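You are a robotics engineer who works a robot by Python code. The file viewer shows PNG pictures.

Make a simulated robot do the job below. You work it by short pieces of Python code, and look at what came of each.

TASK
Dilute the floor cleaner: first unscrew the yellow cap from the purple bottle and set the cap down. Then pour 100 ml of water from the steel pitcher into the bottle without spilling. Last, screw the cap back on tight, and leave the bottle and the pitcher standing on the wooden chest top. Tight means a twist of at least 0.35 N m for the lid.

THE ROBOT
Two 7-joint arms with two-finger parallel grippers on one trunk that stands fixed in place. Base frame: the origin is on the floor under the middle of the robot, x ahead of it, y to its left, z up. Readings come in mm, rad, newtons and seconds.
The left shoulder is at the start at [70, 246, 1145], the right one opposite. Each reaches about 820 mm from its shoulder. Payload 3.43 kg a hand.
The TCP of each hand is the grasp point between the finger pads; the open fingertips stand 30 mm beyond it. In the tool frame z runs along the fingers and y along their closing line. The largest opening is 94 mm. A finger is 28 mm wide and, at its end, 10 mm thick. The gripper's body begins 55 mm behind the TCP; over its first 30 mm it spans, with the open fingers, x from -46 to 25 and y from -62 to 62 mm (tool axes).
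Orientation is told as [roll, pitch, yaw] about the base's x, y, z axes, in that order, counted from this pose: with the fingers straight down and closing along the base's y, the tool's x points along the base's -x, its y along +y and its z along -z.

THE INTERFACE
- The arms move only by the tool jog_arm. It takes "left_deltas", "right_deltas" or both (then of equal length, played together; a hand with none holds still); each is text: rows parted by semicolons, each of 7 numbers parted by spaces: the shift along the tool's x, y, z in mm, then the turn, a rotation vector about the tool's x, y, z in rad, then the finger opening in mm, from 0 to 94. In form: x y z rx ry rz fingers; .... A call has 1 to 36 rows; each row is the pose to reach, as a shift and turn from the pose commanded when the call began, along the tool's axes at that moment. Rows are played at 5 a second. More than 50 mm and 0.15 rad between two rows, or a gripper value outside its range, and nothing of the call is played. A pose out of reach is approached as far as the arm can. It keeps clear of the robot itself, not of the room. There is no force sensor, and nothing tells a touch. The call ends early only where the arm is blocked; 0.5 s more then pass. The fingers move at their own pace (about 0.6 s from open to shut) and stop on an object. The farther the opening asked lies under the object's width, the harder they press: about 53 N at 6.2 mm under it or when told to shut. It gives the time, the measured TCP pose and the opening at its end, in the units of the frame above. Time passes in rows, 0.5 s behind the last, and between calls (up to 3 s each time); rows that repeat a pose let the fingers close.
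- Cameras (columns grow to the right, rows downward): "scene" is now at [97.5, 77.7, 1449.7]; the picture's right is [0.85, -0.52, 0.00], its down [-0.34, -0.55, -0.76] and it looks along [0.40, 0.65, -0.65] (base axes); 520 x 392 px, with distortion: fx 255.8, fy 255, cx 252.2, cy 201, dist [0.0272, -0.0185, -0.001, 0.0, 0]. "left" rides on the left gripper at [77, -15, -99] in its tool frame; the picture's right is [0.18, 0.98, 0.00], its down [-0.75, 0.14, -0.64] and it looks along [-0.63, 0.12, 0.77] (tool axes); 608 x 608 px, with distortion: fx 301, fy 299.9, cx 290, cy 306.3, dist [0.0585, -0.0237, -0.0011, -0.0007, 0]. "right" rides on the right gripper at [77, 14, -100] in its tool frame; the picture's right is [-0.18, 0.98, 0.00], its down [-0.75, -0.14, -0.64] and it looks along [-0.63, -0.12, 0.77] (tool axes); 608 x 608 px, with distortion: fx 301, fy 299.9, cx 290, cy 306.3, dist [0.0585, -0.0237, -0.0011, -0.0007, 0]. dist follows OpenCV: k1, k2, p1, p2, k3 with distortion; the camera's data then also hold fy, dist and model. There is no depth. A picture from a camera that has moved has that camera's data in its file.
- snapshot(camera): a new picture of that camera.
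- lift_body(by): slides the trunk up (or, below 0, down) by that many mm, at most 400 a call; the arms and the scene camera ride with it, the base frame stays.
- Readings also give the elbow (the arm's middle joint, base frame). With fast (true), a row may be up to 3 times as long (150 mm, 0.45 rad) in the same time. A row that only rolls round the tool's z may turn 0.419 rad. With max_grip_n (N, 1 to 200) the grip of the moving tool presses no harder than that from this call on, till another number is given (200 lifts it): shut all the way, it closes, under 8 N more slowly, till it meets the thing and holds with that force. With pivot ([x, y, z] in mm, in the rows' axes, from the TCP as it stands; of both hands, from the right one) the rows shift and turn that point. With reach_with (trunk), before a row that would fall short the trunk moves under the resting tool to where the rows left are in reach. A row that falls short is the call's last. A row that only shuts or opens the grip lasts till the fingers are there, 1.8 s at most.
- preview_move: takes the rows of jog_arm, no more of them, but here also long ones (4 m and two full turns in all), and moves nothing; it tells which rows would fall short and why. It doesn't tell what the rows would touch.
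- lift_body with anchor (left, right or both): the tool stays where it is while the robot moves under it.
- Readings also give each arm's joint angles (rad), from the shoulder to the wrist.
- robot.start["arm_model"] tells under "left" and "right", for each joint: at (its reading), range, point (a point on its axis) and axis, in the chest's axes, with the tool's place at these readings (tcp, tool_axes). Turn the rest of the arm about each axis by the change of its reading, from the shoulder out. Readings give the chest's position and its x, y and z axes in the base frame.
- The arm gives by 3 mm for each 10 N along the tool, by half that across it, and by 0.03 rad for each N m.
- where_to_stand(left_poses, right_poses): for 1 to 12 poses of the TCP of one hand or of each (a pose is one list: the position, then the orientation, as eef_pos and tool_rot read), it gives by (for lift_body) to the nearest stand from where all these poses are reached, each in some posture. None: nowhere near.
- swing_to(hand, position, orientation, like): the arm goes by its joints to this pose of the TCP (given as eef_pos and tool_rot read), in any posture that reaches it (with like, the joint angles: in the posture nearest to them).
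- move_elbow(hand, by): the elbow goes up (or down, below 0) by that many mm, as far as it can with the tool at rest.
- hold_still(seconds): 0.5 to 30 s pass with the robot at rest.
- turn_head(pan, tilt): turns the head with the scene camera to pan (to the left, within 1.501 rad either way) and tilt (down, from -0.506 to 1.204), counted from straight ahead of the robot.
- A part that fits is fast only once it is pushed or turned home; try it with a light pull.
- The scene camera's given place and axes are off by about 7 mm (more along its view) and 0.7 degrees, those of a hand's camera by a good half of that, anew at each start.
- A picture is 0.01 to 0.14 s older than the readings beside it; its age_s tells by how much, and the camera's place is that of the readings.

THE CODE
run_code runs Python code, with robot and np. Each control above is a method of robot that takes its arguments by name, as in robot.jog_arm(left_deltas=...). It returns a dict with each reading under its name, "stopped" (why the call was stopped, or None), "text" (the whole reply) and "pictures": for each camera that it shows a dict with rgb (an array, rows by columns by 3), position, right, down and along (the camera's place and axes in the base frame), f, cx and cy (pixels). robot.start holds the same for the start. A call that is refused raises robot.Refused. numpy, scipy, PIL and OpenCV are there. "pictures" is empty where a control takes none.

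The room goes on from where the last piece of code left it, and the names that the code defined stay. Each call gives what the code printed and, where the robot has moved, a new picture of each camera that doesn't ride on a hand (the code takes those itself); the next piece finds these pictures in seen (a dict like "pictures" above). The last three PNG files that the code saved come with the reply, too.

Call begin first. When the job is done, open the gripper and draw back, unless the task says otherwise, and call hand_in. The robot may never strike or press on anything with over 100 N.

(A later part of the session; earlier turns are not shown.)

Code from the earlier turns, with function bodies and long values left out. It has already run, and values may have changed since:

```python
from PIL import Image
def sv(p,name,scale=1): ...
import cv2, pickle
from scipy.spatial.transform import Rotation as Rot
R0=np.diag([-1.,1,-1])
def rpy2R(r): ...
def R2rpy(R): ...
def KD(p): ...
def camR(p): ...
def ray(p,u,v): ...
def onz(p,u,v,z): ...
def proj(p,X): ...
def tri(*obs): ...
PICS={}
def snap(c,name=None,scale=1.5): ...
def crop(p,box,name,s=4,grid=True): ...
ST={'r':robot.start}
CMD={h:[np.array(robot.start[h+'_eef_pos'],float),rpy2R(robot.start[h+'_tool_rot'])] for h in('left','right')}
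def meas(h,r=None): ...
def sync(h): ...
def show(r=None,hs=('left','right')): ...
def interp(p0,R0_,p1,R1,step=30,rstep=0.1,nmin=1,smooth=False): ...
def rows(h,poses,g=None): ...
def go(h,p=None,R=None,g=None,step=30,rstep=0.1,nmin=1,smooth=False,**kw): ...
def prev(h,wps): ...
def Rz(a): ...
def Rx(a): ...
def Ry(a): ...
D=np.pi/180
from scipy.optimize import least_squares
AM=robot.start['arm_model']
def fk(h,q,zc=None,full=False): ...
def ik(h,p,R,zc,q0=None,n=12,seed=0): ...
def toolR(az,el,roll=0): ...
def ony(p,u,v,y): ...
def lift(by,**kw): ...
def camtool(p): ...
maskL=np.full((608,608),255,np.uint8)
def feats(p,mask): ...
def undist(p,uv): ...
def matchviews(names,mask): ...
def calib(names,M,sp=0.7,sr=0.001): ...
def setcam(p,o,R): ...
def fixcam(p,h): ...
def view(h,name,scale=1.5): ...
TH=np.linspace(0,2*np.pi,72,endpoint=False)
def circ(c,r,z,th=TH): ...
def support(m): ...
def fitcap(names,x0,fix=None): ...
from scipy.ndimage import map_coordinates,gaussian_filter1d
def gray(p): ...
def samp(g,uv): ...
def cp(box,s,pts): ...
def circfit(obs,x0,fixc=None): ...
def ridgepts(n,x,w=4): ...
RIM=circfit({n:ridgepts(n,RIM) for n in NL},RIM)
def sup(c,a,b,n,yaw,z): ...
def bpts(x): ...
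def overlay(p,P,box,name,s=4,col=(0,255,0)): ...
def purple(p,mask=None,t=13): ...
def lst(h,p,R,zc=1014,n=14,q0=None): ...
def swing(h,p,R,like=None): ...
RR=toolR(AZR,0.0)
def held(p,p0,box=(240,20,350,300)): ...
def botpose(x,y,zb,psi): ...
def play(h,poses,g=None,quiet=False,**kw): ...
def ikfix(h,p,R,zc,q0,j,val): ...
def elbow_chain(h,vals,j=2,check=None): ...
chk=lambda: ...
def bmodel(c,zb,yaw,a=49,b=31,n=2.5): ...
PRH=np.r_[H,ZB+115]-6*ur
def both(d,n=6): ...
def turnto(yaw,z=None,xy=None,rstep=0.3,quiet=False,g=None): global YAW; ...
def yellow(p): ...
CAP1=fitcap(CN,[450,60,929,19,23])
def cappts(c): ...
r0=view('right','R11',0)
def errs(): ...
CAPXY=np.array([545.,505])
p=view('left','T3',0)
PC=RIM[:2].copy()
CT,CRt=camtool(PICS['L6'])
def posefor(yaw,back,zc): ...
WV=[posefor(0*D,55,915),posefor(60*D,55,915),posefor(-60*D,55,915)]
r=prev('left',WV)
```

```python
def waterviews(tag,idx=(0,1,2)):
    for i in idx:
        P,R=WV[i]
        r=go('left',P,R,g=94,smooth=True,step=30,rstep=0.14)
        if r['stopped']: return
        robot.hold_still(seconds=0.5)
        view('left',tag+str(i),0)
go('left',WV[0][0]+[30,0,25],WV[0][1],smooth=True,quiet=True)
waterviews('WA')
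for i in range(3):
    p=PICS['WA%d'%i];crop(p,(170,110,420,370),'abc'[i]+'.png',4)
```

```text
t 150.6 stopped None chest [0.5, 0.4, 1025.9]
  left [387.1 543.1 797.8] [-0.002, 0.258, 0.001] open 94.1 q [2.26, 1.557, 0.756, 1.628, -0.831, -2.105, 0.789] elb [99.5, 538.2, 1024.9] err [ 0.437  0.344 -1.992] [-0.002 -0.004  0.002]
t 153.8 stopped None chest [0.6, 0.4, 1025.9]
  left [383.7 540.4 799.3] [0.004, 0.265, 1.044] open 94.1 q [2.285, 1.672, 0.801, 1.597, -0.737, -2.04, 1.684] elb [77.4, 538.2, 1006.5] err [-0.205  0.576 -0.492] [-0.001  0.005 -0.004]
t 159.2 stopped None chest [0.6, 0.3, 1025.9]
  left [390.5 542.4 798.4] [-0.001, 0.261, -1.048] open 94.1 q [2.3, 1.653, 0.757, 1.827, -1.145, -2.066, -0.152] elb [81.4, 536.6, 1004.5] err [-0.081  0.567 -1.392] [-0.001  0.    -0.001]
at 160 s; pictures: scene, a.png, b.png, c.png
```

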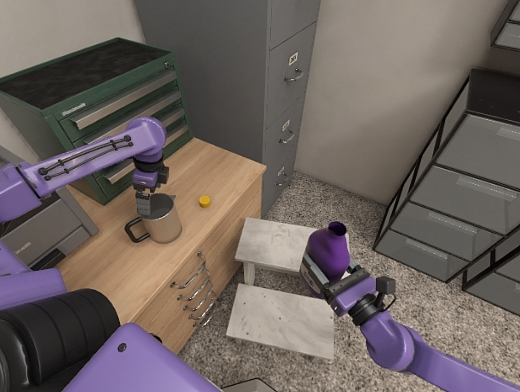

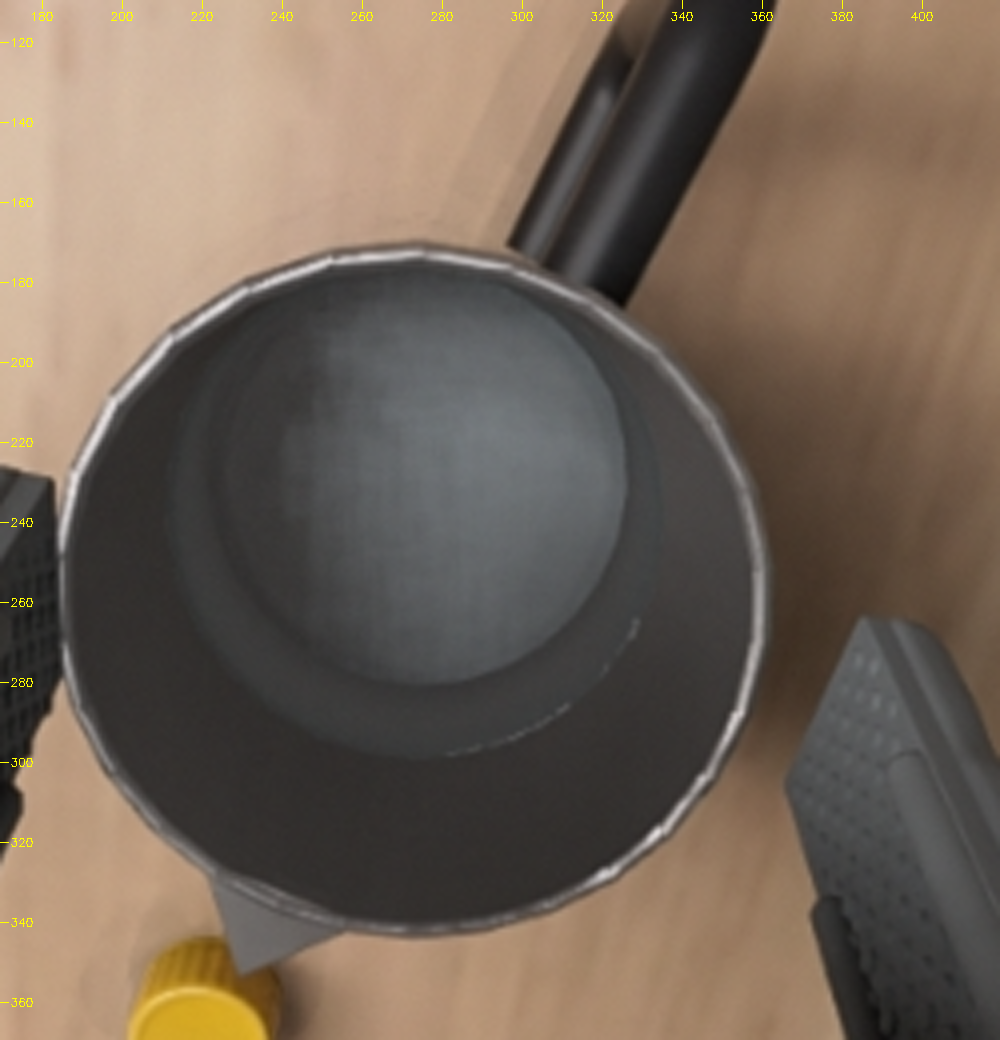

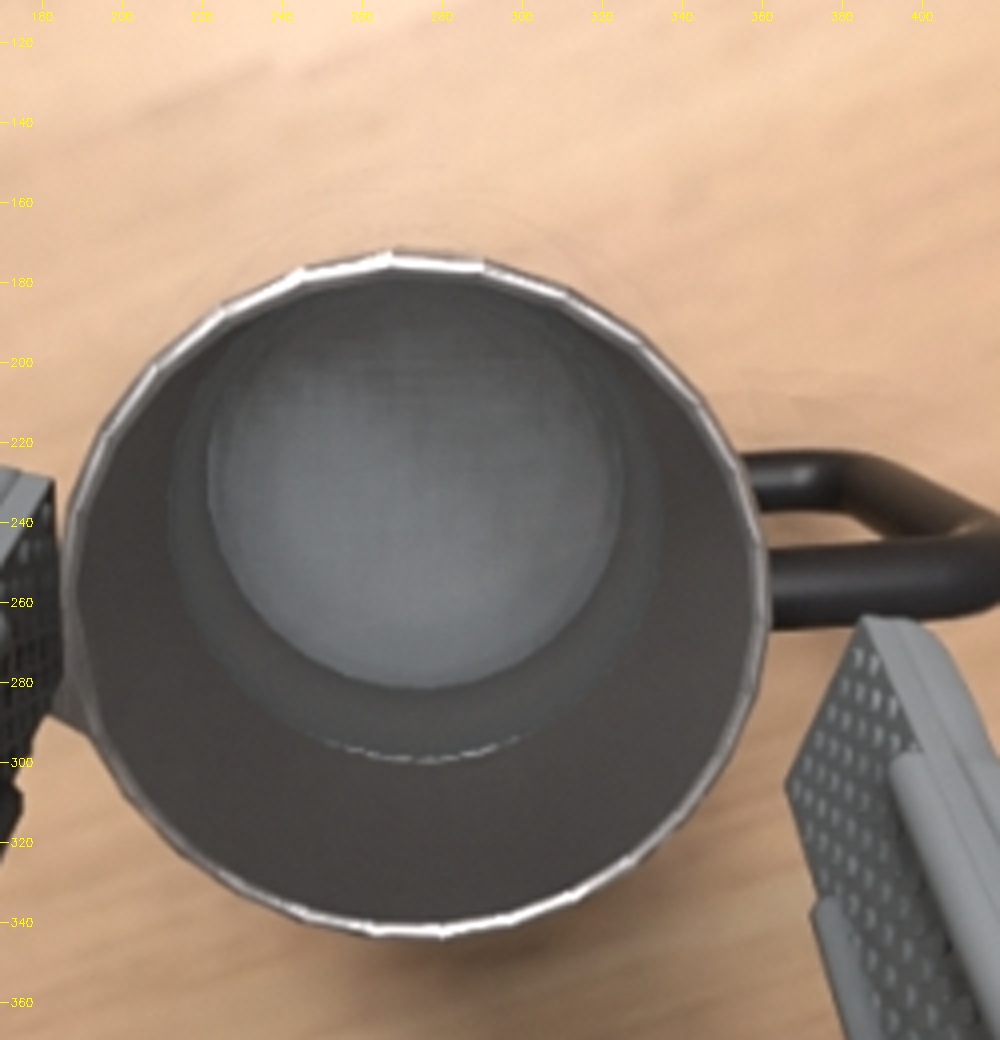

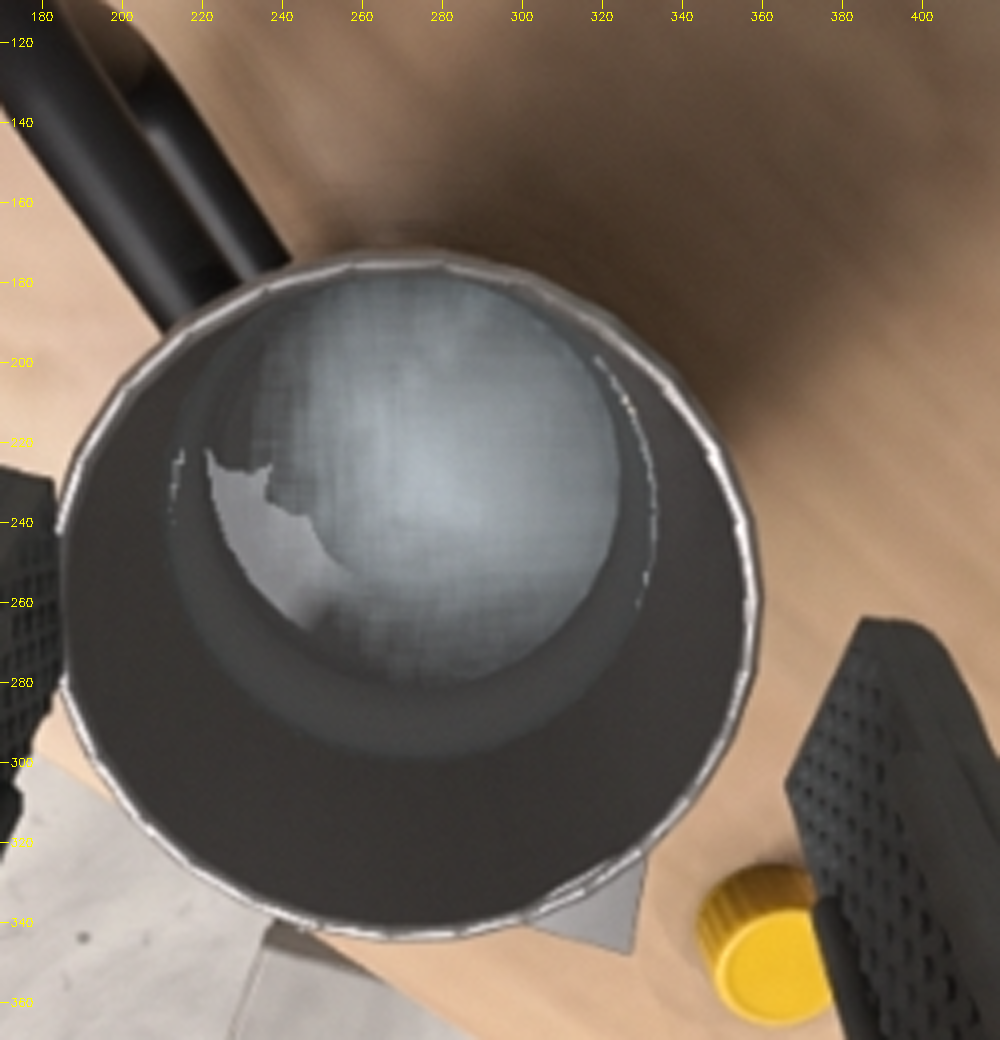

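```python
def visible(p,P,rim,marg=3):
    o=p['position'];t=(rim[3]-o[2])/(P[:,2]-o[2]);X=o+(P-o)*t[:,None]
    return np.linalg.norm(X[:,:2]-rim[:2],axis=1)<48.5-marg
def edgepts(n,x,w,sign,chan=None,rim=None,thr=0.6,th=None):
    """steps along the radius on the plane of the circle; sign +1: brighter outward"""
    p=PICS[n];g=gray(p) if chan is None else chan(p);out=[]
    rr=np.linspace(-w,w,61)
    for t in (np.linspace(0,2*np.pi,96,endpoint=False) if th is None else th):
        vs=[]
        for dt in (-.025,0,.025):
            P=np.c_[x[0]+(x[2]+rr)*np.cos(t+dt),x[1]+(x[2]+rr)*np.sin(t+dt),np.full(61,x[3])]
            uv=proj(p,P)
            if dt==0: uv0=uv;P0=P
            vs.append(samp(g,uv))
        if uv0.min()<3 or uv0.max()>604 or maskL[int(uv0[30,1]),int(uv0[30,0])]==0: continue
        if rim is not None and not visible(p,P0[[0,-1]],rim,1).all(): continue
        v=np.mean(vs,0)
        if rim is not None and sign<0 and v.max()>max(v[:8].mean(),v[-8:].mean())+8: continue
        d=sign*gaussian_filter1d(v,3,order=1)/(rr[1]-rr[0]);k=np.argmax(d)
        if 5<k<55 and d[k]>thr:
            f=k+0.5*(d[k-1]-d[k+1])/(d[k-1]-2*d[k]+d[k+1]);out.append([np.interp(f,range(61),uv0[:,0]),np.interp(f,range(61),uv0[:,1])])
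    return np.array(out)
def circfit(obs,x0,fixc=None,fixr=None,quiet=False):
    obs={n:np.array(v) for n,v in obs.items() if len(v)}
    rays={n:undist(PICS[n],v)@camR(PICS[n]).T for n,v in obs.items()}
    def f(x):
        r=[]
        c=x if fixc is None else fixc;rad=x[2] if fixr is None else fixr
        for n,d in rays.items():
            o=PICS[n]['position'];t=(x[3]-o[2])/d[:,2];X=o+d*t[:,None];e=X[:,:2]-c[:2];ne=np.linalg.norm(e,axis=1)
            u=np.c_[e/ne[:,None],np.zeros(len(e))];tg=np.c_[-u[:,1],u[:,0],u[:,2]]
            nn=np.cross(tg,d);nn/=np.linalg.norm(nn,axis=1)[:,None]
            r.append((ne-rad)*np.abs((u*nn).sum(1))/t*300)
        return np.concatenate(r+[1e-4*(x-x0)])
    s=least_squares(f,np.array(x0,float),loss='cauchy',f_scale=0.5)
    x=s.x.copy()
    if fixc is not None: x[:2]=fixc[:2]
    if fixr is not None: x[2]=fixr
    if not quiet: print(x,'n',len(s.fun)-4,'mad %.2f'%np.median(np.abs(s.fun)))
    return x
WN=['WA0','WA1','WA2'];ON=['L3','L4','L6','L7','L8','L9','L10']
print('ridge');RIM2=circfit({n:ridgepts(n,RIM) for n in WN+ON},RIM)
ri={n:edgepts(n,[*RIM2[:2],48.6,RIM2[3]],2.2,+1,thr=4) for n in WN+ON}
print('inner rim');RI=circfit(ri,[*RIM2[:2],48.6,RIM2[3]])
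for n in WN: circfit({n:ri[n]},RI,fixr=RI[2])
blue=lambda p:p['rgb'][...,2].astype(float)*0.6+p['rgb'][...,1]*0.4
wl={n:edgepts(n,[*RIM2[:2],48,679.5],4,-1,blue,RIM2,thr=0.8) for n in WN+ON}
print('water');W1=circfit(wl,[*RIM2[:2],48,679.5])
for n in WN+ON:
    if len(wl[n])>5: print(n,end=' ');circfit({n:wl[n]},W1,fixc=W1,fixr=W1[2])
bl={n:edgepts(n,[*RIM2[:2],45.5,643.5],4,-1,None,RIM2,thr=2) for n in WN+ON}
print('bottom');B1=circfit(bl,[*RIM2[:2],45.5,643.5])
```

```text
ridge
[387.667 538.852  50.314 745.941] n 409 mad 0.20
inner rim
[387.625 538.843  49.577 745.507] n 889 mad 0.27
[387.17  538.856  49.577 746.076] n 88 mad 0.20
[387.316 538.919  49.577 745.765] n 89 mad 0.18
[387.343 538.642  49.577 746.174] n 87 mad 0.17
water
[387.963 539.965  47.648 681.145] n 403 mad 0.40
WA0 [387.963 539.965  47.648 680.531] n 57 mad 0.55
WA1 [387.963 539.965  47.648 681.711] n 51 mad 0.34
WA2 [387.963 539.965  47.648 681.163] n 48 mad 0.23
L3 [387.963 539.965  47.648 680.774] n 36 mad 0.30
L4 [387.963 539.965  47.648 680.649] n 35 mad 0.22
L6 [387.963 539.965  47.648 681.596] n 37 mad 0.31
L7 [387.963 539.965  47.648 681.125] n 29 mad 0.16
L8 [387.963 539.965  47.648 681.48 ] n 25 mad 0.48
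L9 [387.963 539.965  47.648 680.867] n 41 mad 0.19
L10 [387.963 539.965  47.648 685.555] n 44 mad 0.28
bottom
[388.316 540.443  45.497 641.302] n 454 mad 0.38
at 160 s; pictures: none, as the robot has not moved
```

```python
PC=np.array([387.65,538.85])
print(tri((PICS['WA0'],*cp((170,110),4,[(240,975)])[0]),(PICS['WA2'],*cp((170,110),4,[(632,954)])[0]),(PICS['L6'],*cp((210,165),6,[(73,447)])[0]),(PICS['L9'],*cp((85,30),5,[(65,668)])[0])))
AZP=-17.2*D;up=np.array([np.cos(AZP),np.sin(AZP),0]);vp=np.array([-up[1],up[0],0])
def planeimg(p,rs=(-125,75),zs=(610,760),s=4):
    r_,z_=np.meshgrid(np.arange(rs[0],rs[1],1/s),np.arange(zs[1],zs[0],-1/s))
    P=np.r_[PC,0]+r_.reshape(-1,1)*up+z_.reshape(-1,1)*np.array([0,0,1])
    uv=proj(p,P).reshape(*r_.shape,2).astype(np.float32)
    im=cv2.remap(p['rgb'],uv[...,0],uv[...,1],cv2.INTER_CUBIC)
    for r in range(-120,rs[1],20):
        X=int((r-rs[0])*s);cv2.line(im,(X,0),(X,im.shape[0]),(0,255,0),1);cv2.putText(im,str(r),(X+2,12),0,.4,(255,255,0),1)
    for z in range(620,zs[1],20):
        Y=int((zs[1]-z)*s);cv2.line(im,(0,Y),(im.shape[1],Y),(0,255,0),1);cv2.putText(im,str(z),(2,Y-2),0,.4,(255,255,0),1)
    return im
Image.fromarray(np.hstack([planeimg(PICS['L6'],(-125,-20)),planeimg(PICS['L1'],(-125,-20)),planeimg(PICS['R7'],(-125,75))])).save('a.png')
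for n in ('WA0','WA2','L3'):
    p=PICS[n];g=gray(p);out=[]
    for r in (-62,-72,-82):
        t=np.linspace(-16,16,129);P=np.r_[PC,723]+r*up+t[:,None]*vp;v=samp(g,proj(p,P));k=np.nonzero(v<0.5*(v.min()+min(v[0],v[-1]))+8)[0]
        out.append((t[k[0]],t[k[-1]]))
    print(n,out)
```

```text
(array([450.7  , 519.623, 745.163]), [0.2, 0.2, 0.0, 0.2])
WA0 [(np.float64(-10.75), np.float64(8.5)), (np.float64(-10.75), np.float64(8.5)), (np.float64(-8.0), np.float64(8.5))]
WA2 [(np.float64(-7.75), np.float64(13.75)), (np.float64(-8.0), np.float64(13.75)), (np.float64(-8.0), np.float64(13.0))]
L3 [(np.float64(-6.0), np.float64(9.0)), (np.float64(-6.25), np.float64(9.0)), (np.float64(-6.25), np.float64(9.0))]
at 160 s; pictures: a.png
```

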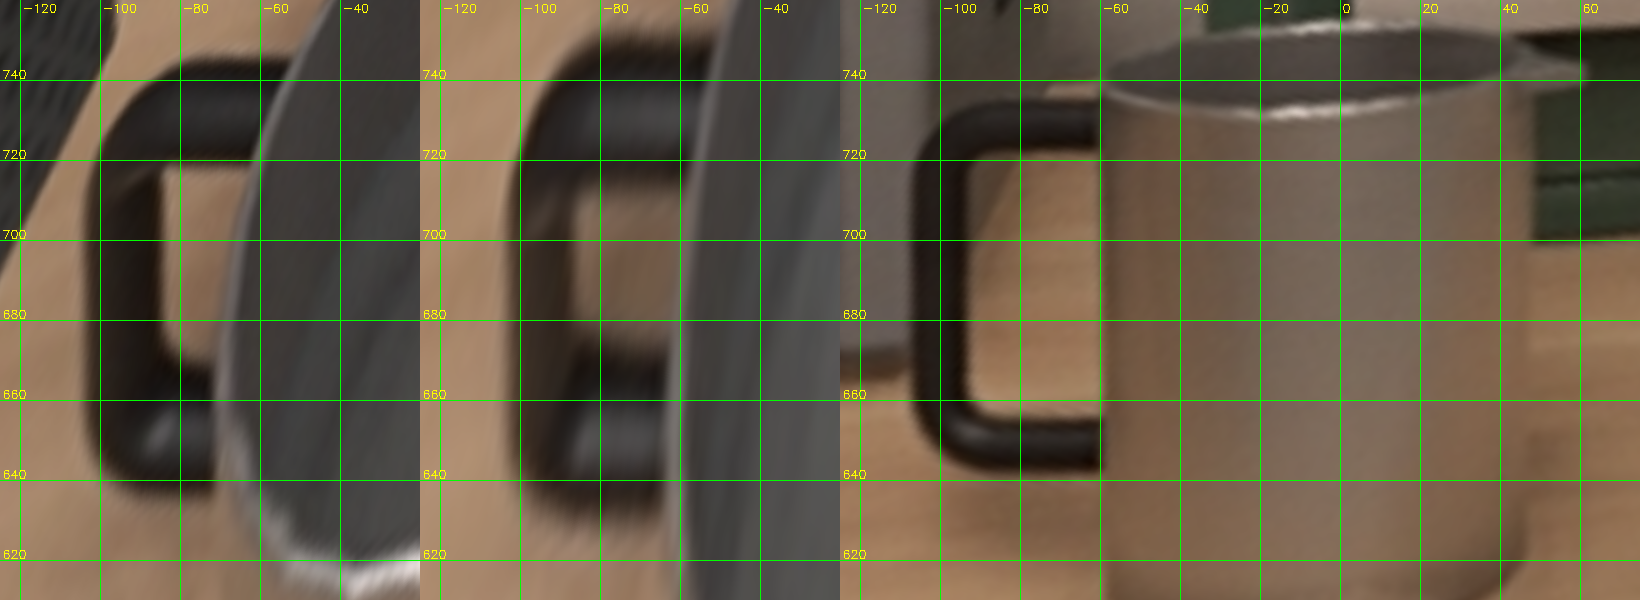

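```python
PHI=5*D
RH=toolR(AZP,PHI)
tipc=np.r_[PC,722.3]-58.5*up+0.5*vp
PH=tipc-30*RH[:,2]
TIP0=np.array([450.7,519.6,745.2])
TIPt=RH.T@(TIP0-PH);print(PH,TIPt)
def pourpose(tip,az,th):
    R=toolR(az,PHI+th);return np.array(tip)-R@TIPt,R
MOUTH=np.array([448.8,59.2,914.2])
def track(h,q,poses,zc):
    rg=np.array(AM[h]['range']);mid=rg.mean(1);half=(rg[:,1]-rg[:,0])/2;out=[]
    for P,R in poses:
        q0=q.copy()
        def f(q):
            p,Rr=fk(h,q,zc);return np.r_[p-P,200*Rot.from_matrix(Rr@R.T).as_rotvec(),1.0*(q-q0),0.8*((q-mid)/half)**4]
        s=least_squares(f,np.clip(q,rg[:,0]+.011,rg[:,1]-.011),bounds=(rg[:,0]+.01,rg[:,1]-.01),max_nfev=30);q=s.x
        out.append((np.linalg.norm(s.fun[:6]),q.copy()))
    return out
AZQ=-70*D
keys=[(PH,RH),(PH+[0,0,150],RH),pourpose([440,250,920],-45*D,0),pourpose(MOUTH+[-15,40,25],AZQ,0),pourpose(MOUTH+[-5,15,20],AZQ,35*D),pourpose(MOUTH+[0,0,8],AZQ,66*D)]
sols=lst('left',PH,RH,1026,n=24)
for q in sols:
    print('from',np.round(q,2))
    for a,b in zip(keys[:-1],keys[1:]):
        o=track('left',q,interp(*a,*b,step=60,rstep=0.25),1026);q=o[-1][1]
        print('    e %.1f'%max(x[0] for x in o),np.round(q,2),np.round(fk('left',q,1026,True)[2][3]))
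```

```text
[303.365 565.464 724.915] [ 33.657   0.245 151.953]
  q [ 0.19  0.03 -1.56  1.62  0.37  2.44 -2.46] elb [125. 286. 743.] margin 0.42
  q [ 0.08  1.79  1.65  1.62  1.74 -1.66  0.71] elb [  69.  535. 1061.] margin 0.77
  q [ 1.53  2.05  0.69  1.62 -2.82  1.2  -2.98] elb [ -49.  511. 1008.] margin 0.02
  q [ 1.16  1.9   0.85  1.62  1.3  -1.36  0.73] elb [  -5.  527. 1037.] margin 0.66
  q [-0.57  0.27 -2.15  1.62 -0.61 -1.44  1.94] elb [-65. 347. 788.] margin 0.42
  q [ 0.75  1.82  1.13  1.62 -2.5   1.49  2.98] elb [  29.  533. 1051.] margin 0.02
  q [ 1.56  2.07  0.68  1.62  0.94 -1.19  0.84] elb [ -53.  509. 1004.] margin 0.49
  q [ 2.21  1.2  -0.78  1.62  2.23 -2.03  0.85] elb [ 152.  523. 1061.] margin 0.63
  q [ 2.02  2.43  0.7   1.62  2.76  1.06 -2.45] elb [-107.  450.  917.] margin 0.10
from [ 0.19  0.03 -1.56  1.62  0.37  2.44 -2.46]
    e 0.0 [ 0.14  0.15 -1.67  1.94  0.62  2.35 -1.92] [111. 319. 747.]
    e 0.0 [-0.15 -0.05 -2.08  2.35  0.96  2.22 -1.71] [ 42. 256. 737.]
    e 0.0 [-0.05  0.09 -2.55  2.28  0.98  2.17 -1.61] [ 80. 289. 738.]
    e 76.6 [ 0.31  0.26 -2.56  2.46  0.31  2.85 -1.67] [177. 337. 771.]
    e 0.2 [-0.6   2.25 -2.03  1.98  1.83  1.6  -0.73] [ 195.  455. 1186.]
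from [ 0.08  1.79  1.65  1.62  1.74 -1.66  0.71]
    e 0.0 [ 0.2   2.27  1.64  1.94  1.69 -1.6   0.88] [  39.  486. 1187.]
    e 0.0 [ 0.31  2.34  1.88  2.35  1.26 -1.3   0.75] [  22.  473. 1202.]
    e 0.0 [ 0.44  1.95  2.23  2.28  0.68 -0.99  1.15] [  49.  524. 1112.]
    e 0.0 [ 1.05  1.61  2.44  2.31 -0.55 -1.22  2.92] [  88.  536. 1042.]
    e 0.1 [ 2.94  0.65  0.63  1.98 -0.1  -1.34  2.99] [ 141.  407. 1258.]
from [ 1.53  2.05  0.69  1.62 -2.82  1.2  -2.98]
    e 0.0 [ 0.99  2.32  1.33  1.94 -2.74  1.13 -2.76] [ -81.  478. 1116.]
    e 0.0 [ 0.76  2.29  1.63  2.35 -2.83  1.07 -2.8 ] [ -45.  484. 1149.]
    e 0.0 [ 0.21  2.04  2.4   2.28 -2.85  1.06 -2.67] [  68.  513. 1142.]
    e 70.3 [ 0.48  2.48  2.56  2.5  -2.85  0.8  -2.17] [  -8.  438. 1231.]
    e 200.6 [ 0.52  2.56  2.56  2.5  -2.85  0.82 -2.19] [ -24.  420. 1240.]
from [ 1.16  1.9   0.85  1.62  1.3  -1.36  0.73]
    e 0.0 [ 0.89  2.3   1.37  1.94  1.11 -1.18  0.96] [ -68.  481. 1129.]
    e 0.0 [ 0.77  2.29  1.62  2.35  0.89 -1.07  0.92] [ -46.  484. 1147.]
    e 0.0 [ 0.79  1.88  1.94  2.28  0.48 -0.94  1.3 ] [  32.  530. 1078.]
    e 0.0 [ 1.18  1.6   2.31  2.31 -0.56 -1.23  2.93] [  89.  536. 1040.]
    e 0.1 [ 2.94  0.65  0.63  1.98 -0.1  -1.34  2.99] [ 141.  407. 1258.]
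from [-0.57  0.27 -2.15  1.62 -0.61 -1.44  1.94]
    e 0.0 [-0.64  0.33 -1.93  1.94 -0.64 -1.41  2.35] [-80. 367. 808.]
    e 0.0 [-0.69  0.3  -2.19  2.35 -0.61 -1.48  2.45] [-88. 354. 807.]
    e 0.0 [-0.64  0.91 -2.56  2.28 -0.43 -1.16  2.2 ] [ -9. 485. 880.]
    e 0.0 [-0.71  1.54 -2.08  2.31 -0.58 -1.26  2.96] [  92.  536. 1030.]
    e 0.0 [-0.2   2.49 -2.52  1.98 -0.1  -1.34  2.99] [ 141.  407. 1258.]
from [ 0.75  1.82  1.13  1.62 -2.5   1.49  2.98]
    e 0.0 [ 0.03  2.28  1.71  1.94 -2.37  1.73  2.98] [  70.  484. 1193.]
    e 0.0 [-0.11  2.48  2.07  2.35 -2.49  1.63  2.87] [ 108.  444. 1236.]
    e 15.9 [-0.29  2.56  2.56  2.32 -2.5   1.57  2.99] [ 160.  420. 1242.]
    e 128.5 [ 0.06  2.56  2.56  2.5  -2.24  1.04  2.99] [  80.  420. 1259.]
    e 243.8 [ 0.21  2.56  2.56  2.5  -2.22  0.8   2.99] [  45.  420. 1258.]
from [ 1.56  2.07  0.68  1.62  0.94 -1.19  0.84]
    e 0.0 [ 1.13  2.34  1.28  1.94  0.87 -1.07  1.06] [ -98.  473. 1096.]
    e 0.0 [ 0.94  2.29  1.52  2.35  0.74 -1.01  1.01] [ -67.  484. 1124.]
    e 0.0 [ 0.94  1.87  1.81  2.28  0.41 -0.93  1.35] [  27.  531. 1066.]
    e 0.0 [ 1.26  1.6   2.23  2.31 -0.56 -1.23  2.93] [  89.  536. 1039.]
    e 0.1 [ 2.94  0.65  0.63  1.98 -0.1  -1.34  2.99] [ 141.  407. 1258.]
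from [ 2.21  1.2  -0.78  1.62  2.23 -2.03  0.85]
    e 0.0 [ 2.66  0.78 -1.25  1.94  2.32 -2.18  1.09] [ 165.  469. 1187.]
    e 0.0 [ 2.59  0.42 -0.96  2.35  2.13 -2.16  0.85] [ 217.  387. 1234.]
    e 0.0 [ 2.58  0.24 -0.55  2.28  2.02 -2.03  0.91] [ 238.  329. 1248.]
    e 10.1 [ 2.96 -0.39 -0.52  2.28  1.87 -1.84  1.41] [ 145.  149. 1290.]
    e 53.2 [ 2.96 -0.39 -0.19  1.74  1.31 -1.78  2.13] [ 148.  141. 1286.]
from [ 2.02  2.43  0.7   1.62  2.76  1.06 -2.45]
    e 0.0 [ 1.83  2.55  1.15  1.94  2.62  0.97 -1.98] [-145.  430.  957.]
    e 0.0 [ 1.78  2.46  1.09  2.35  2.53  0.97 -1.93] [-131.  449.  970.]
    e 0.0 [ 2.15  2.01  0.8   2.28  2.45  0.99 -1.79] [ -5. 518. 953.]
    e 0.0 [ 2.22  1.6   1.27  2.31  1.87  1.26 -0.88] [  92.  536. 1032.]
    e 0.0 [ 2.33  0.94  1.35  1.98  1.66  1.73 -0.7 ] [ 216.  463. 1155.]
at 160 s; pictures: none, as the robot has not moved
```

```python
def rod(a,t):
    K=np.array([[0,-a[2],a[1]],[a[2],0,-a[0]],[-a[1],a[0],0]]);return np.eye(3)+np.sin(t)*K+(1-np.cos(t))*K@K
MD={h:dict(ax=np.array(AM[h]['axis'])/np.linalg.norm(AM[h]['axis'],axis=1)[:,None],pt=np.array(AM[h]['point']),at=np.array(AM[h]['at']),tcp=np.array(AM[h]['tcp']),TA=np.array(AM[h]['tool_axes']).T,rg=np.array(AM[h]['range'])) for h in AM if h in('left','right')}
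def fkj(h,q,zc):
    m=MD[h];R=np.eye(3);t=np.array([0,0,zc],float);A=[];Pp=[]
    for i in range(7):
        p=m['pt'][i];A.append(R@m['ax'][i]);Pp.append(R@p+t);Ri=rod(m['ax'][i],q[i]-m['at'][i]);t=R@(p-Ri@p)+t;R=R@Ri
    P=R@m['tcp']+t;A=np.array(A);Pp=np.array(Pp)
    return P,R@m['TA'],np.r_[np.cross(A,P-Pp).T,200*A.T],Pp
def rv(R): 
    v=np.array([R[2,1]-R[1,2],R[0,2]-R[2,0],R[1,0]-R[0,1]])/2;s=np.linalg.norm(v)
    return v*(np.arctan2(s,(np.trace(R)-1)/2)/s if s>1e-9 else 1)
def track(h,q,poses,zc):
    rg=MD[h]['rg'];q=np.array(q,float);Q=[q.copy()];E=0
    for P,R in poses:
        for it in range(4):
            p,Rr,J,_=fkj(h,q,zc);e=np.r_[P-p,200*rv(R@Rr.T)]
            q=np.clip(q+J.T@np.linalg.solve(J@J.T+4*np.eye(6),e),rg[:,0],rg[:,1])
        p,Rr,J,_=fkj(h,q,zc);E=max(E,np.linalg.norm(np.r_[P-p,200*rv(R@Rr.T)]));Q.append(q.copy())
    Q=np.array(Q);return Q,E,np.minimum(Q-rg[:,0],rg[:,1]-Q).min()
res=[]
for zc in (1026,1130):
    ss=[]
    for e,q in ik('left',PH,RH,zc,n=30,seed=1):
        el=fkj('left',q,zc)[3][3]
        if e<1 and el[2]>800 and not any(np.abs(q-s).max()<0.45 for s in ss): ss.append(q)
    for q0 in ss:
        for M in ([450,60,914],[560,60,914],[600,130,860],[560,0,860],[640,60,914]):
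            for az in (-75,-50,-25,0):
                M_=np.array(M,float);a=az*D;u=np.array([np.cos(a),np.sin(a),0])
                ks=[(PH,RH),(PH+[0,0,100],RH),pourpose(M_-60*u+[0,0,25],a,0),pourpose(M_-10*u+[0,0,15],a,45*D),pourpose(M_+[0,0,8],a,66*D)]
                q=q0;mg=9;tr=[];E=0
                for a_,b_ in zip(ks[:-1],ks[1:]):
                    Q,e,m=track('left',q,interp(*a_,*b_,step=40,rstep=0.15),zc);q=Q[-1];mg=min(mg,m);E=max(E,e);tr.append(np.abs(np.diff(Q,axis=0)).sum(0).max())
                    if E>3:break
                if E<3: res.append((round(mg,2),zc,M,az,np.round(tr,2),np.round(q0,2),np.round(q,2),np.round(fkj('left',q,zc)[3][3])))
res.sort(key=lambda x:-x[0])
for x in res[:22]: print(*x)
```

```text
0.55 1130 [600, 130, 860] -75 [0.92 0.9  0.99 0.38] [ 0.99  1.33  0.49  1.24  2.1  -1.91  0.81] [ 2.35  0.56  0.54  1.51 -0.23 -1.15  2.46] [ 269.  387. 1289.]
0.5 1130 [560, 0, 860] -75 [0.92 0.83 1.03 0.46] [ 0.99  1.33  0.49  1.24  2.1  -1.91  0.81] [ 2.47  0.21  0.49  1.65  0.01 -0.91  2.47] [ 269.  292. 1337.]
0.47 1130 [600, 130, 860] -75 [1.03 0.86 1.03 0.36] [ 2.3   1.9  -0.26  1.24  1.23 -1.43  0.77] [ 2.3   0.62  0.64  1.51 -0.32 -1.19  2.53] [ 269.  400. 1276.]
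0.45 1130 [560, 0, 860] -75 [1.03 0.79 1.09 0.45] [ 2.3   1.9  -0.26  1.24  1.23 -1.43  0.77] [ 2.44  0.26  0.54  1.65 -0.09 -0.92  2.55] [ 273.  306. 1330.]
0.4 1130 [640, 60, 914] -75 [0.92 0.93 0.84 0.38] [ 0.99  1.33  0.49  1.24  2.1  -1.91  0.81] [ 2.25  0.37  0.71  1.22 -0.12 -1.34  2.6 ] [ 300.  332. 1287.]
0.36 1130 [640, 60, 914] -75 [1.03 0.89 0.87 0.37] [ 2.3   1.9  -0.26  1.24  1.23 -1.43  0.77] [ 2.22  0.4   0.77  1.22 -0.18 -1.36  2.64] [ 302.  339. 1279.]
0.31 1130 [640, 60, 914] -50 [1.03 0.8  1.72 0.55] [ 2.3   1.9  -0.26  1.24  1.23 -1.43  0.77] [ 2.58  0.05  0.26  1.51  0.3  -0.98  2.68] [ 248.  254. 1360.]
0.3 1130 [640, 60, 914] -50 [0.92 0.76 1.64 0.55] [ 0.99  1.33  0.49  1.24  2.1  -1.91  0.81] [ 2.59  0.    0.22  1.51  0.39 -0.98  2.62] [ 246.  241. 1362.]
0.07 1130 [450, 60, 914] -75 [0.37 0.72 1.48 0.44] [ 2.35  2.41  0.37  1.24  2.69  1.24 -2.66] [ 2.22  0.99  1.18  2.11  1.62  1.46 -0.7 ] [ 221.  473. 1231.]
0.06 1026 [450, 60, 914] -75 [0.31 0.66 1.16 0.42] [ 2.02  2.43  0.7   1.62  2.75  1.06 -2.44] [ 2.06  0.94  1.64  1.94  1.49  1.9  -0.83] [ 241.  462. 1119.]
0.04 1026 [640, 60, 914] -75 [0.32 0.95 0.58 0.41] [ 2.34  1.24 -0.85  1.62  2.14 -1.96  0.81] [ 2.42 -0.36 -0.47  1.02  1.48 -1.84  2.23] [ 271.  156. 1216.]
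0.03 1130 [560, 60, 914] -75 [0.92 0.71 1.28 0.38] [ 0.99  1.33  0.49  1.24  2.1  -1.91  0.81] [ 2.2   0.71  1.05  1.65 -0.54 -1.4   2.97] [ 269.  416. 1257.]
0.02 1130 [560, 0, 860] 0 [0.55 1.77 1.47 0.36] [ 1.06  0.74 -0.36  1.24 -2.05  2.84  2.24] [ 1.21  0.27  2.06  1.83 -0.06  2.53  0.27] [ 343.  297. 1042.]
0.02 1130 [640, 60, 914] 0 [0.55 1.51 1.35 0.48] [ 1.06  0.74 -0.36  1.24 -2.05  2.84  2.24] [1.82 0.47 1.56 1.61 0.91 1.84 0.55] [ 333.  351. 1197.]
0.0 1026 [600, 130, 860] -75 [0.42 0.99 0.99 0.34] [ 1.5   2.04  0.7   1.62  1.02 -1.22  0.81] [ 2.01  0.79  1.37  1.39 -0.51 -1.79  3.  ] [ 276.  430. 1117.]
0.0 1026 [640, 60, 914] -75 [0.42 1.1  0.97 0.38] [ 1.5   2.04  0.7   1.62  1.02 -1.22  0.81] [ 2.06  0.45  1.34  1.01 -0.36 -1.88  3.  ] [ 314.  346. 1149.]
0.0 1026 [600, 130, 860] -75 [0.32 0.92 0.7  0.31] [ 2.34  1.24 -0.85  1.62  2.14 -1.96  0.81] [ 2.5  -0.4  -0.55  1.39  1.49 -1.71  1.86] [ 254.  147. 1229.]
0.0 1130 [600, 130, 860] 0 [0.55 1.23 2.08 0.58] [ 1.06  0.74 -0.36  1.24 -2.05  2.84  2.24] [2.01 0.73 1.23 1.92 1.1  1.54 0.74] [ 287.  417. 1220.]
0.0 1130 [560, 60, 914] -50 [0.37 0.65 2.   0.6 ] [ 2.35  2.41  0.37  1.24  2.69  1.24 -2.66] [ 1.53  0.8   1.92  1.87  0.97  1.89 -0.41] [ 291.  435. 1131.]
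0.0 1130 [600, 130, 860] -50 [0.37 0.71 1.8  0.46] [ 2.35  2.41  0.37  1.24  2.69  1.24 -2.66] [ 2.4   0.7   0.65  1.78  1.95  1.03 -0.51] [ 245.  419. 1286.]
0.0 1130 [560, 60, 914] -75 [1.03 0.79 1.29 0.37] [ 2.3   1.9  -0.26  1.24  1.23 -1.43  0.77] [ 2.15  0.73  1.11  1.65 -0.57 -1.43  3.  ] [ 272.  420. 1247.]
at 160 s; pictures: none, as the robot has not moved
```

```python
zc=1130
qg=ikfix('left',PH,RH,zc,[2.3,1.9,-0.26,1.24,1.23,-1.43,0.77],2,0.0)[0];print(qg,fkj('left',qg,zc)[3][3])
for M,az in (([570,60,880],-80),([580,80,870],-80),([580,80,870],-90),([560,60,860],-85)):
    M_=np.array(M,float);a=az*D;u=np.array([np.cos(a),np.sin(a),0])
    ks=[(PH,RH),(PH+[0,0,100],RH),pourpose(M_-60*u+[0,0,25],a,0),pourpose(M_-10*u+[0,0,15],a,45*D),pourpose(M_+[0,0,8],a,66*D)]
    q=qg;print(M,az)
    for a_,b_ in zip(ks[:-1],ks[1:]):
        Q,e,m=track('left',q,interp(*a_,*b_,step=40,rstep=0.15),zc);q=Q[-1];print('   ',round(e,1),round(m,2),np.round(q,2),np.round(fkj('left',q,zc)[3][3]))
    Pr=CMD['right'][0]+M_-MOUTH
    Q,e,m=track('right',ST['r']['right_joint angles'],interp(CMD['right'][0]+[0,0,104],RR,Pr,RR),zc);print('  right',round(e,1),round(m,2),np.round(Q[-1],2))
# swing check
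Pa=np.array([400,480,960.]);Ra=CMD['left'][1]
qa=track('left',ST['r']['left_joint angles'],interp(CMD['left'][0]+[0,0,104],Ra,Pa,Ra),zc)[0][-1]
Pb=PH+[50,-60,200];qb=track('left',qg,interp(PH,RH,Pb,RH),zc)[0][-1];print(qa,qb)
for s in np.linspace(0,1,9):
    P,R,_,Pp=fkj('left',qa+(qb-qa)*s,zc);print(np.round(P),np.round(R[:,2],2),'wrist',np.round(Pp[5]),'elb',np.round(Pp[3]))
```

```text
[ 2.246  2.064  0.     1.24   0.916 -1.319  0.846] [ -18.653  501.097 1021.236]
[570, 60, 880] -80
    0.0 0.5 [ 1.55  2.05  0.66  1.61  0.98 -1.21  0.82] [ -48.  511. 1109.]
    0.0 0.52 [ 1.52  1.05  0.93  1.31  0.77 -1.44  1.3 ] [ 234.  485. 1104.]
    0.0 0.61 [ 2.36  0.77  0.51  1.69 -0.01 -0.94  2.03] [ 243.  436. 1266.]
    0.0 0.51 [ 2.46  0.36  0.47  1.58 -0.02 -1.08  2.37] [ 265.  335. 1327.]
  right 0.0 0.51 [ 1.08  0.29  1.13  1.1   1.49 -0.83  0.27]
[580, 80, 870] -80
    0.0 0.5 [ 1.55  2.05  0.66  1.61  0.98 -1.21  0.82] [ -48.  511. 1109.]
    0.0 0.52 [ 1.5   0.99  0.88  1.18  0.86 -1.55  1.33] [ 246.  475. 1099.]
    0.0 0.62 [ 2.35  0.73  0.44  1.62  0.1  -0.97  1.92] [ 248.  430. 1268.]
    0.0 0.52 [ 2.45  0.33  0.39  1.54  0.07 -1.08  2.26] [ 268.  329. 1326.]
  right 0.0 0.51 [ 1.05  0.18  1.12  0.95  1.48 -0.85  0.33]
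[580, 80, 870] -90
    0.0 0.5 [ 1.55  2.05  0.66  1.61  0.98 -1.21  0.82] [ -48.  511. 1109.]
    0.0 0.52 [ 1.34  0.69  0.95  0.63  1.08 -2.04  1.67] [ 299.  411. 1060.]
    0.0 0.6 [ 2.24  0.6   0.44  1.39  0.31 -1.22  1.78] [ 280.  399. 1261.]
    0.0 0.58 [ 2.39  0.27  0.36  1.41  0.2  -1.2   2.06] [ 283.  313. 1317.]
  right 0.0 0.51 [ 1.05  0.18  1.12  0.95  1.48 -0.85  0.33]
[560, 60, 860] -85
    0.0 0.5 [ 1.55  2.05  0.66  1.61  0.98 -1.21  0.82] [ -48.  511. 1109.]
    0.0 0.52 [ 1.47  0.9   0.87  1.11  0.89 -1.64  1.36] [ 264.  460. 1092.]
    0.0 0.64 [ 2.33  0.67  0.43  1.62  0.17 -0.98  1.83] [ 259.  417. 1271.]
    0.0 0.51 [ 2.46  0.28  0.38  1.58  0.13 -1.05  2.15] [ 269.  314. 1331.]
  right 0.0 0.51 [ 1.03  0.27  1.12  1.05  1.49 -0.87  0.27]
[ 2.342  1.551  0.83   1.94  -0.897 -2.26   0.13 ] [ 1.367  2.218  1.071  2.03   0.83  -0.808  0.788]
[400. 480. 960.] [-0.13  0.22 -0.97] wrist [ 425.  437. 1144.] elb [ 104.  535. 1135.]
[367. 422. 919.] [-0.23 -0.18 -0.96] wrist [ 410.  456. 1101.] elb [  85.  536. 1117.]
[343. 371. 908.] [-0.24 -0.54 -0.81] wrist [ 389.  473. 1061.] elb [  62.  536. 1104.]
[334. 336. 919.] [-0.15 -0.81 -0.57] wrist [ 363.  490. 1026.] elb [  37.  533. 1097.]
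[340. 326. 937.] [ 0.05 -0.95 -0.31] wrist [331. 507. 996.] elb [  11.  529. 1095.]
[355. 343. 952.] [ 0.31 -0.94 -0.1 ] wrist [295. 522. 972.] elb [ -16.  523. 1099.]
[368. 383. 955.] [ 0.59 -0.81  0.01] wrist [256. 536. 954.] elb [ -41.  514. 1110.]
[370. 441. 946.] [ 0.82 -0.57  0.01] wrist [214. 550. 944.] elb [ -64.  504. 1126.]
[353. 505. 925.] [ 0.95 -0.29 -0.09] wrist [173. 561. 941.] elb [ -84.  493. 1147.]
at 160 s; pictures: none, as the robot has not moved
```

```python
go('left',CMD['left'][0]+[0,0,30],smooth=True,quiet=True)
r=lift(104)
MQ=np.array([570,60,880.])
PRQ=PRH+MQ-MOUTH
r=go('right',PRQ,RR,smooth=True,step=12)
print(held(view('right','R13',0),r0,(150,100,370,370)))
r=go('left',Pa,smooth=True)
try: r=swing('left',Pb,RH,qb)
except robot.Refused as e: print(e)
view('left','H0',1.2)
```

```text
t 162.6 stopped None chest [0.3, -0.2, 1128.6]
  left [390.3 542.2 932. ] [-0.001, 0.261, -1.048] open 94.1 q [2.262, 1.651, 0.878, 1.836, -1.052, -2.185, -0.096] elb [83.7, 535.9, 1114.0] err [-0.281  0.367 -1.792] [-0.001  0.    -0.001]
  right [447.3  55.4 897.3] [-0.691, 1.569, -2.787] open 64.4 q [1.222, 0.696, 1.215, 2.005, 2.087, -0.648, -0.623] elb [290.9, -412.0, 1036.7] err [ 0.3    0.596 -1.7  ] [-0.001  0.002 -0.002]
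t 167.6 stopped None chest [0.2, -0.2, 1128.6]
  right [566.3  56.3 760.9] [-0.748, 1.569, -2.847] open 64.4 q [1.086, 0.295, 1.117, 1.112, 1.508, -0.829, 0.253] elb [316.7, -305.4, 983.5] err [-1.9    0.696  0.1  ] [-0.001  0.002 -0.005]
[ 0.45 -0.22]
t 168.8 stopped None chest [0.2, -0.3, 1128.6]
  left [399.6 479.7 960.4] [0.0, 0.262, -1.048] open 94.1 q [2.276, 1.555, 0.902, 1.946, -0.892, -2.271, 0.14] elb [102.8, 534.1, 1133.5] err [-0.4 -0.3  0.4] [ 0.     0.    -0.001]
t 171.3 stopped None chest [0.1, -0.2, 1128.7]
  left [354.  506.7 924.1] [0.063, 1.487, 2.899] open 94.1 q [1.389, 2.227, 1.065, 2.03, 0.798, -0.803, 0.817] elb [-88.4, 489.3, 1143.6] err [ 0.635  1.236 -0.815] [-0.006 -0.002 -0.005]
at 171 s; pictures: scene, H0.png
```

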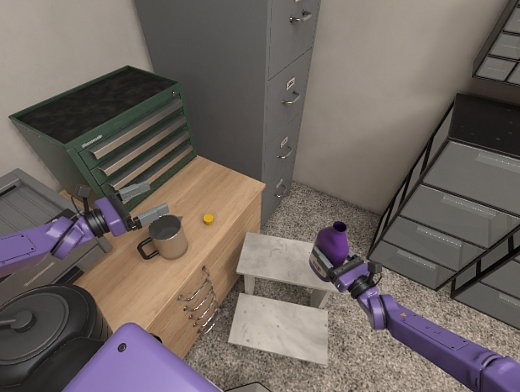

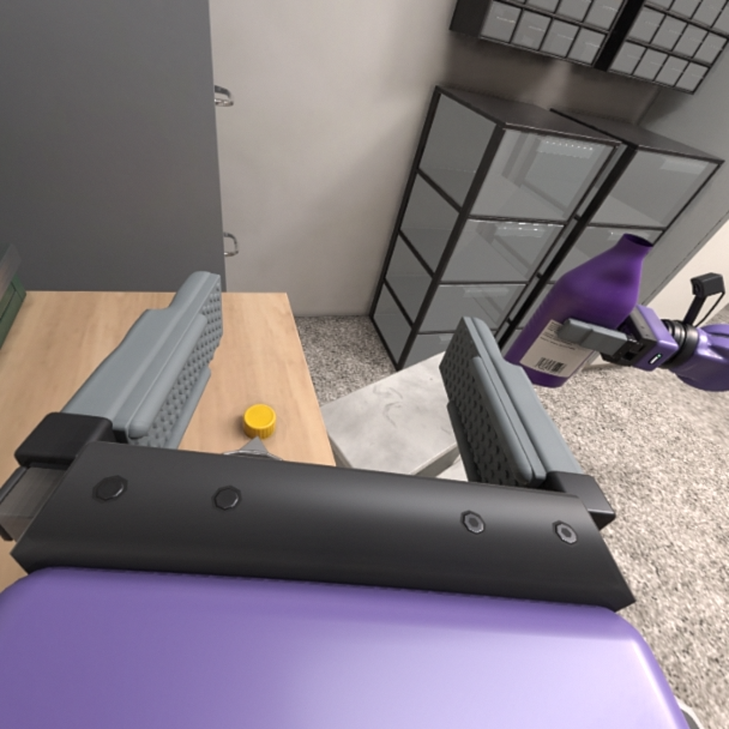

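```python
r=robot.turn_head(pan=1.0,tilt=0.9);ST['r']=r
r=prev('left',[(PH-14*up+[0,0,110],RH),(PH-14*up+[0,0,50],RH),(PH-14*up,RH),(PH,RH)])
if 'every' in r['text']:
    go('left',PH-14*up+[0,0,110],RH,g=56,smooth=True)
    view('left','H1',0)
    go('left',PH-14*up+[0,0,50],RH,smooth=True,step=20)
    view('left','H2',1.3);q=view('right','R14',0);crop(q,(0,0,300,260),'b.png',3)
```

```text
every row is in reach
t 174.6 stopped None chest [0.1, -0.3, 1128.7]
  left [290.1 570.6 834.8] [0.046, 1.486, 2.884] open 55.9 q [1.559, 2.133, 0.71, 1.63, 0.876, -1.203, 0.895] elb [-66.7, 500.0, 1106.8] err [ 0.109  0.996 -0.115] [-0.004 -0.001 -0.003]
t 176.2 stopped None chest [0.1, -0.2, 1128.7]
  left [290.5 570.  775.9] [0.038, 1.486, 2.876] open 55.9 q [1.855, 2.04, 0.349, 1.431, 0.956, -1.297, 0.845] elb [-39.6, 510.4, 1069.6] err [0.509 0.396 0.985] [-0.004 -0.001 -0.003]
at 176 s; pictures: scene, H2.png, b.png
```

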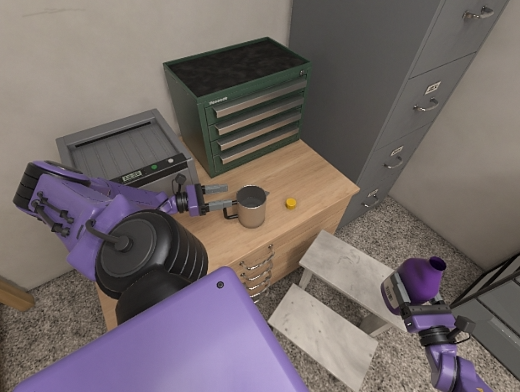

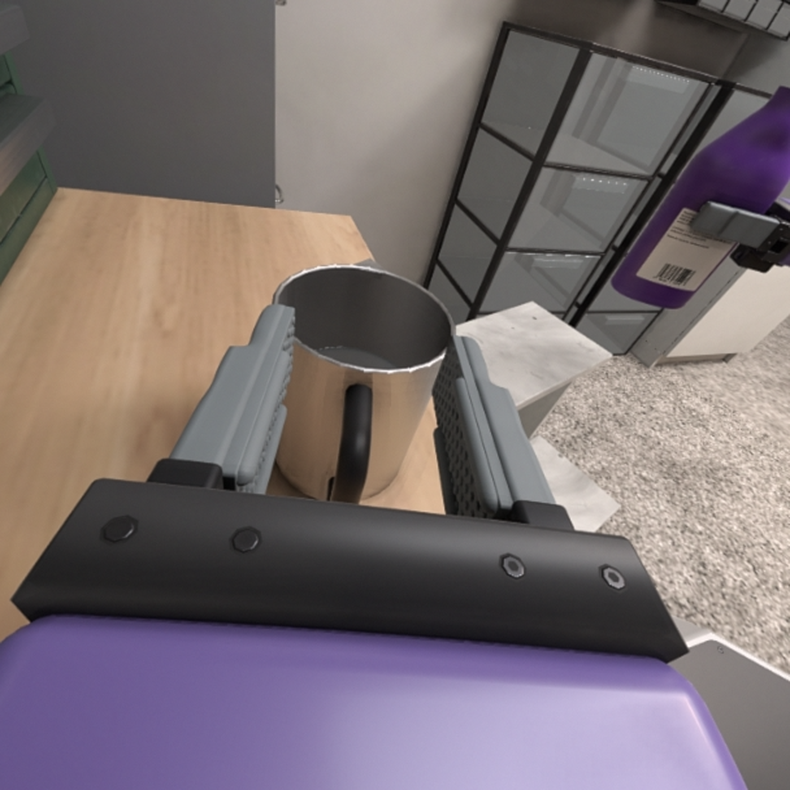

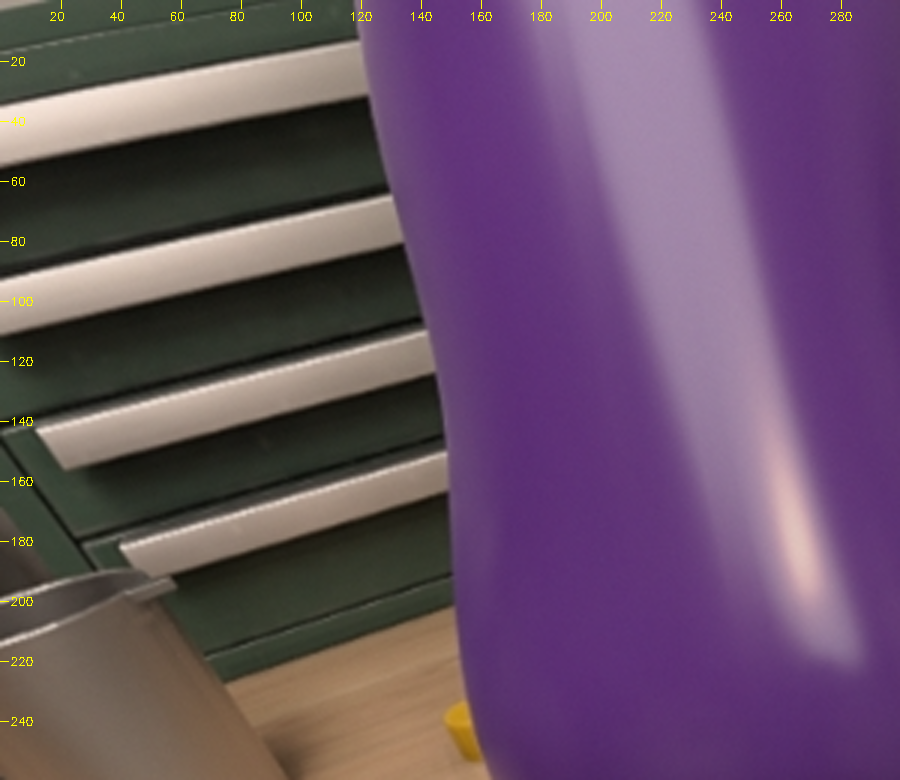

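```python
th=TH[::2]
Pm=np.r_[circ(PC,50.3,745.9,th),circ(PC,51,623,th),circ(PC,48.5,680,th),[TIP0],[np.r_[PC,z]-94.5*up for z in range(660,722,6)],[np.r_[PC,732]-r*up for r in range(52,86,6)]]
overlay(PICS['H2'],Pm,(190,185,370,400),'a.png',5);overlay(PICS['H1'],Pm,(200,240,360,400),'b.png',6)
for n in ('H1','H2'):
    wl[n]=edgepts(n,[*RIM2[:2],48,679.5],4,-1,blue,RIM2,thr=0.8,th=AZP+np.linspace(-1,1,41))
    if len(wl[n])>3:
        for rr in (47.6,48.3,49): print(n,rr,end=' ');circfit({n:wl[n]},W1,fixc=PC,fixr=rr)
for n in ('WA0','WA1','WA2','L6','L7'):
    for rr in (47.6,48.3,49): print(n,rr,end=' ');circfit({n:wl[n]},W1,fixc=PC,fixr=rr)
```

```text
H1 47.6 [387.65  538.85   47.6   679.189] n 25 mad 0.29
H1 48.3 [387.65  538.85   48.3   678.412] n 25 mad 0.36
H1 49 [387.65  538.85   49.    677.649] n 25 mad 0.39
H2 47.6 [387.65  538.85   47.6   678.234] n 21 mad 0.16
H2 48.3 [387.65  538.85   48.3   677.673] n 21 mad 0.17
H2 49 [387.65  538.85   49.    677.114] n 21 mad 0.18
WA0 47.6 [387.65  538.85   47.6   681.875] n 57 mad 0.77
WA0 48.3 [387.65  538.85   48.3   680.092] n 57 mad 0.74
WA0 49 [387.65  538.85   49.    678.521] n 57 mad 0.79
WA1 47.6 [387.65  538.85   47.6   683.545] n 51 mad 0.35
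WA1 48.3 [387.65  538.85   48.3   681.472] n 51 mad 0.46
WA1 49 [387.65 538.85  49.   679.51] n 51 mad 0.59
WA2 47.6 [387.65  538.85   47.6   679.034] n 48 mad 0.50
WA2 48.3 [387.65  538.85   48.3   677.314] n 48 mad 0.50
WA2 49 [387.65  538.85   49.    675.751] n 48 mad 0.72
L6 47.6 [387.65  538.85   47.6   682.987] n 37 mad 0.41
L6 48.3 [387.65  538.85   48.3   681.857] n 37 mad 0.41
L6 49 [387.65  538.85   49.    680.714] n 37 mad 0.42
L7 47.6 [387.65  538.85   47.6   681.369] n 29 mad 0.50
L7 48.3 [387.65 538.85  48.3  680.18] n 29 mad 0.48
L7 49 [387.65  538.85   49.    679.033] n 29 mad 0.50
at 176 s; pictures: a.png, b.png
```

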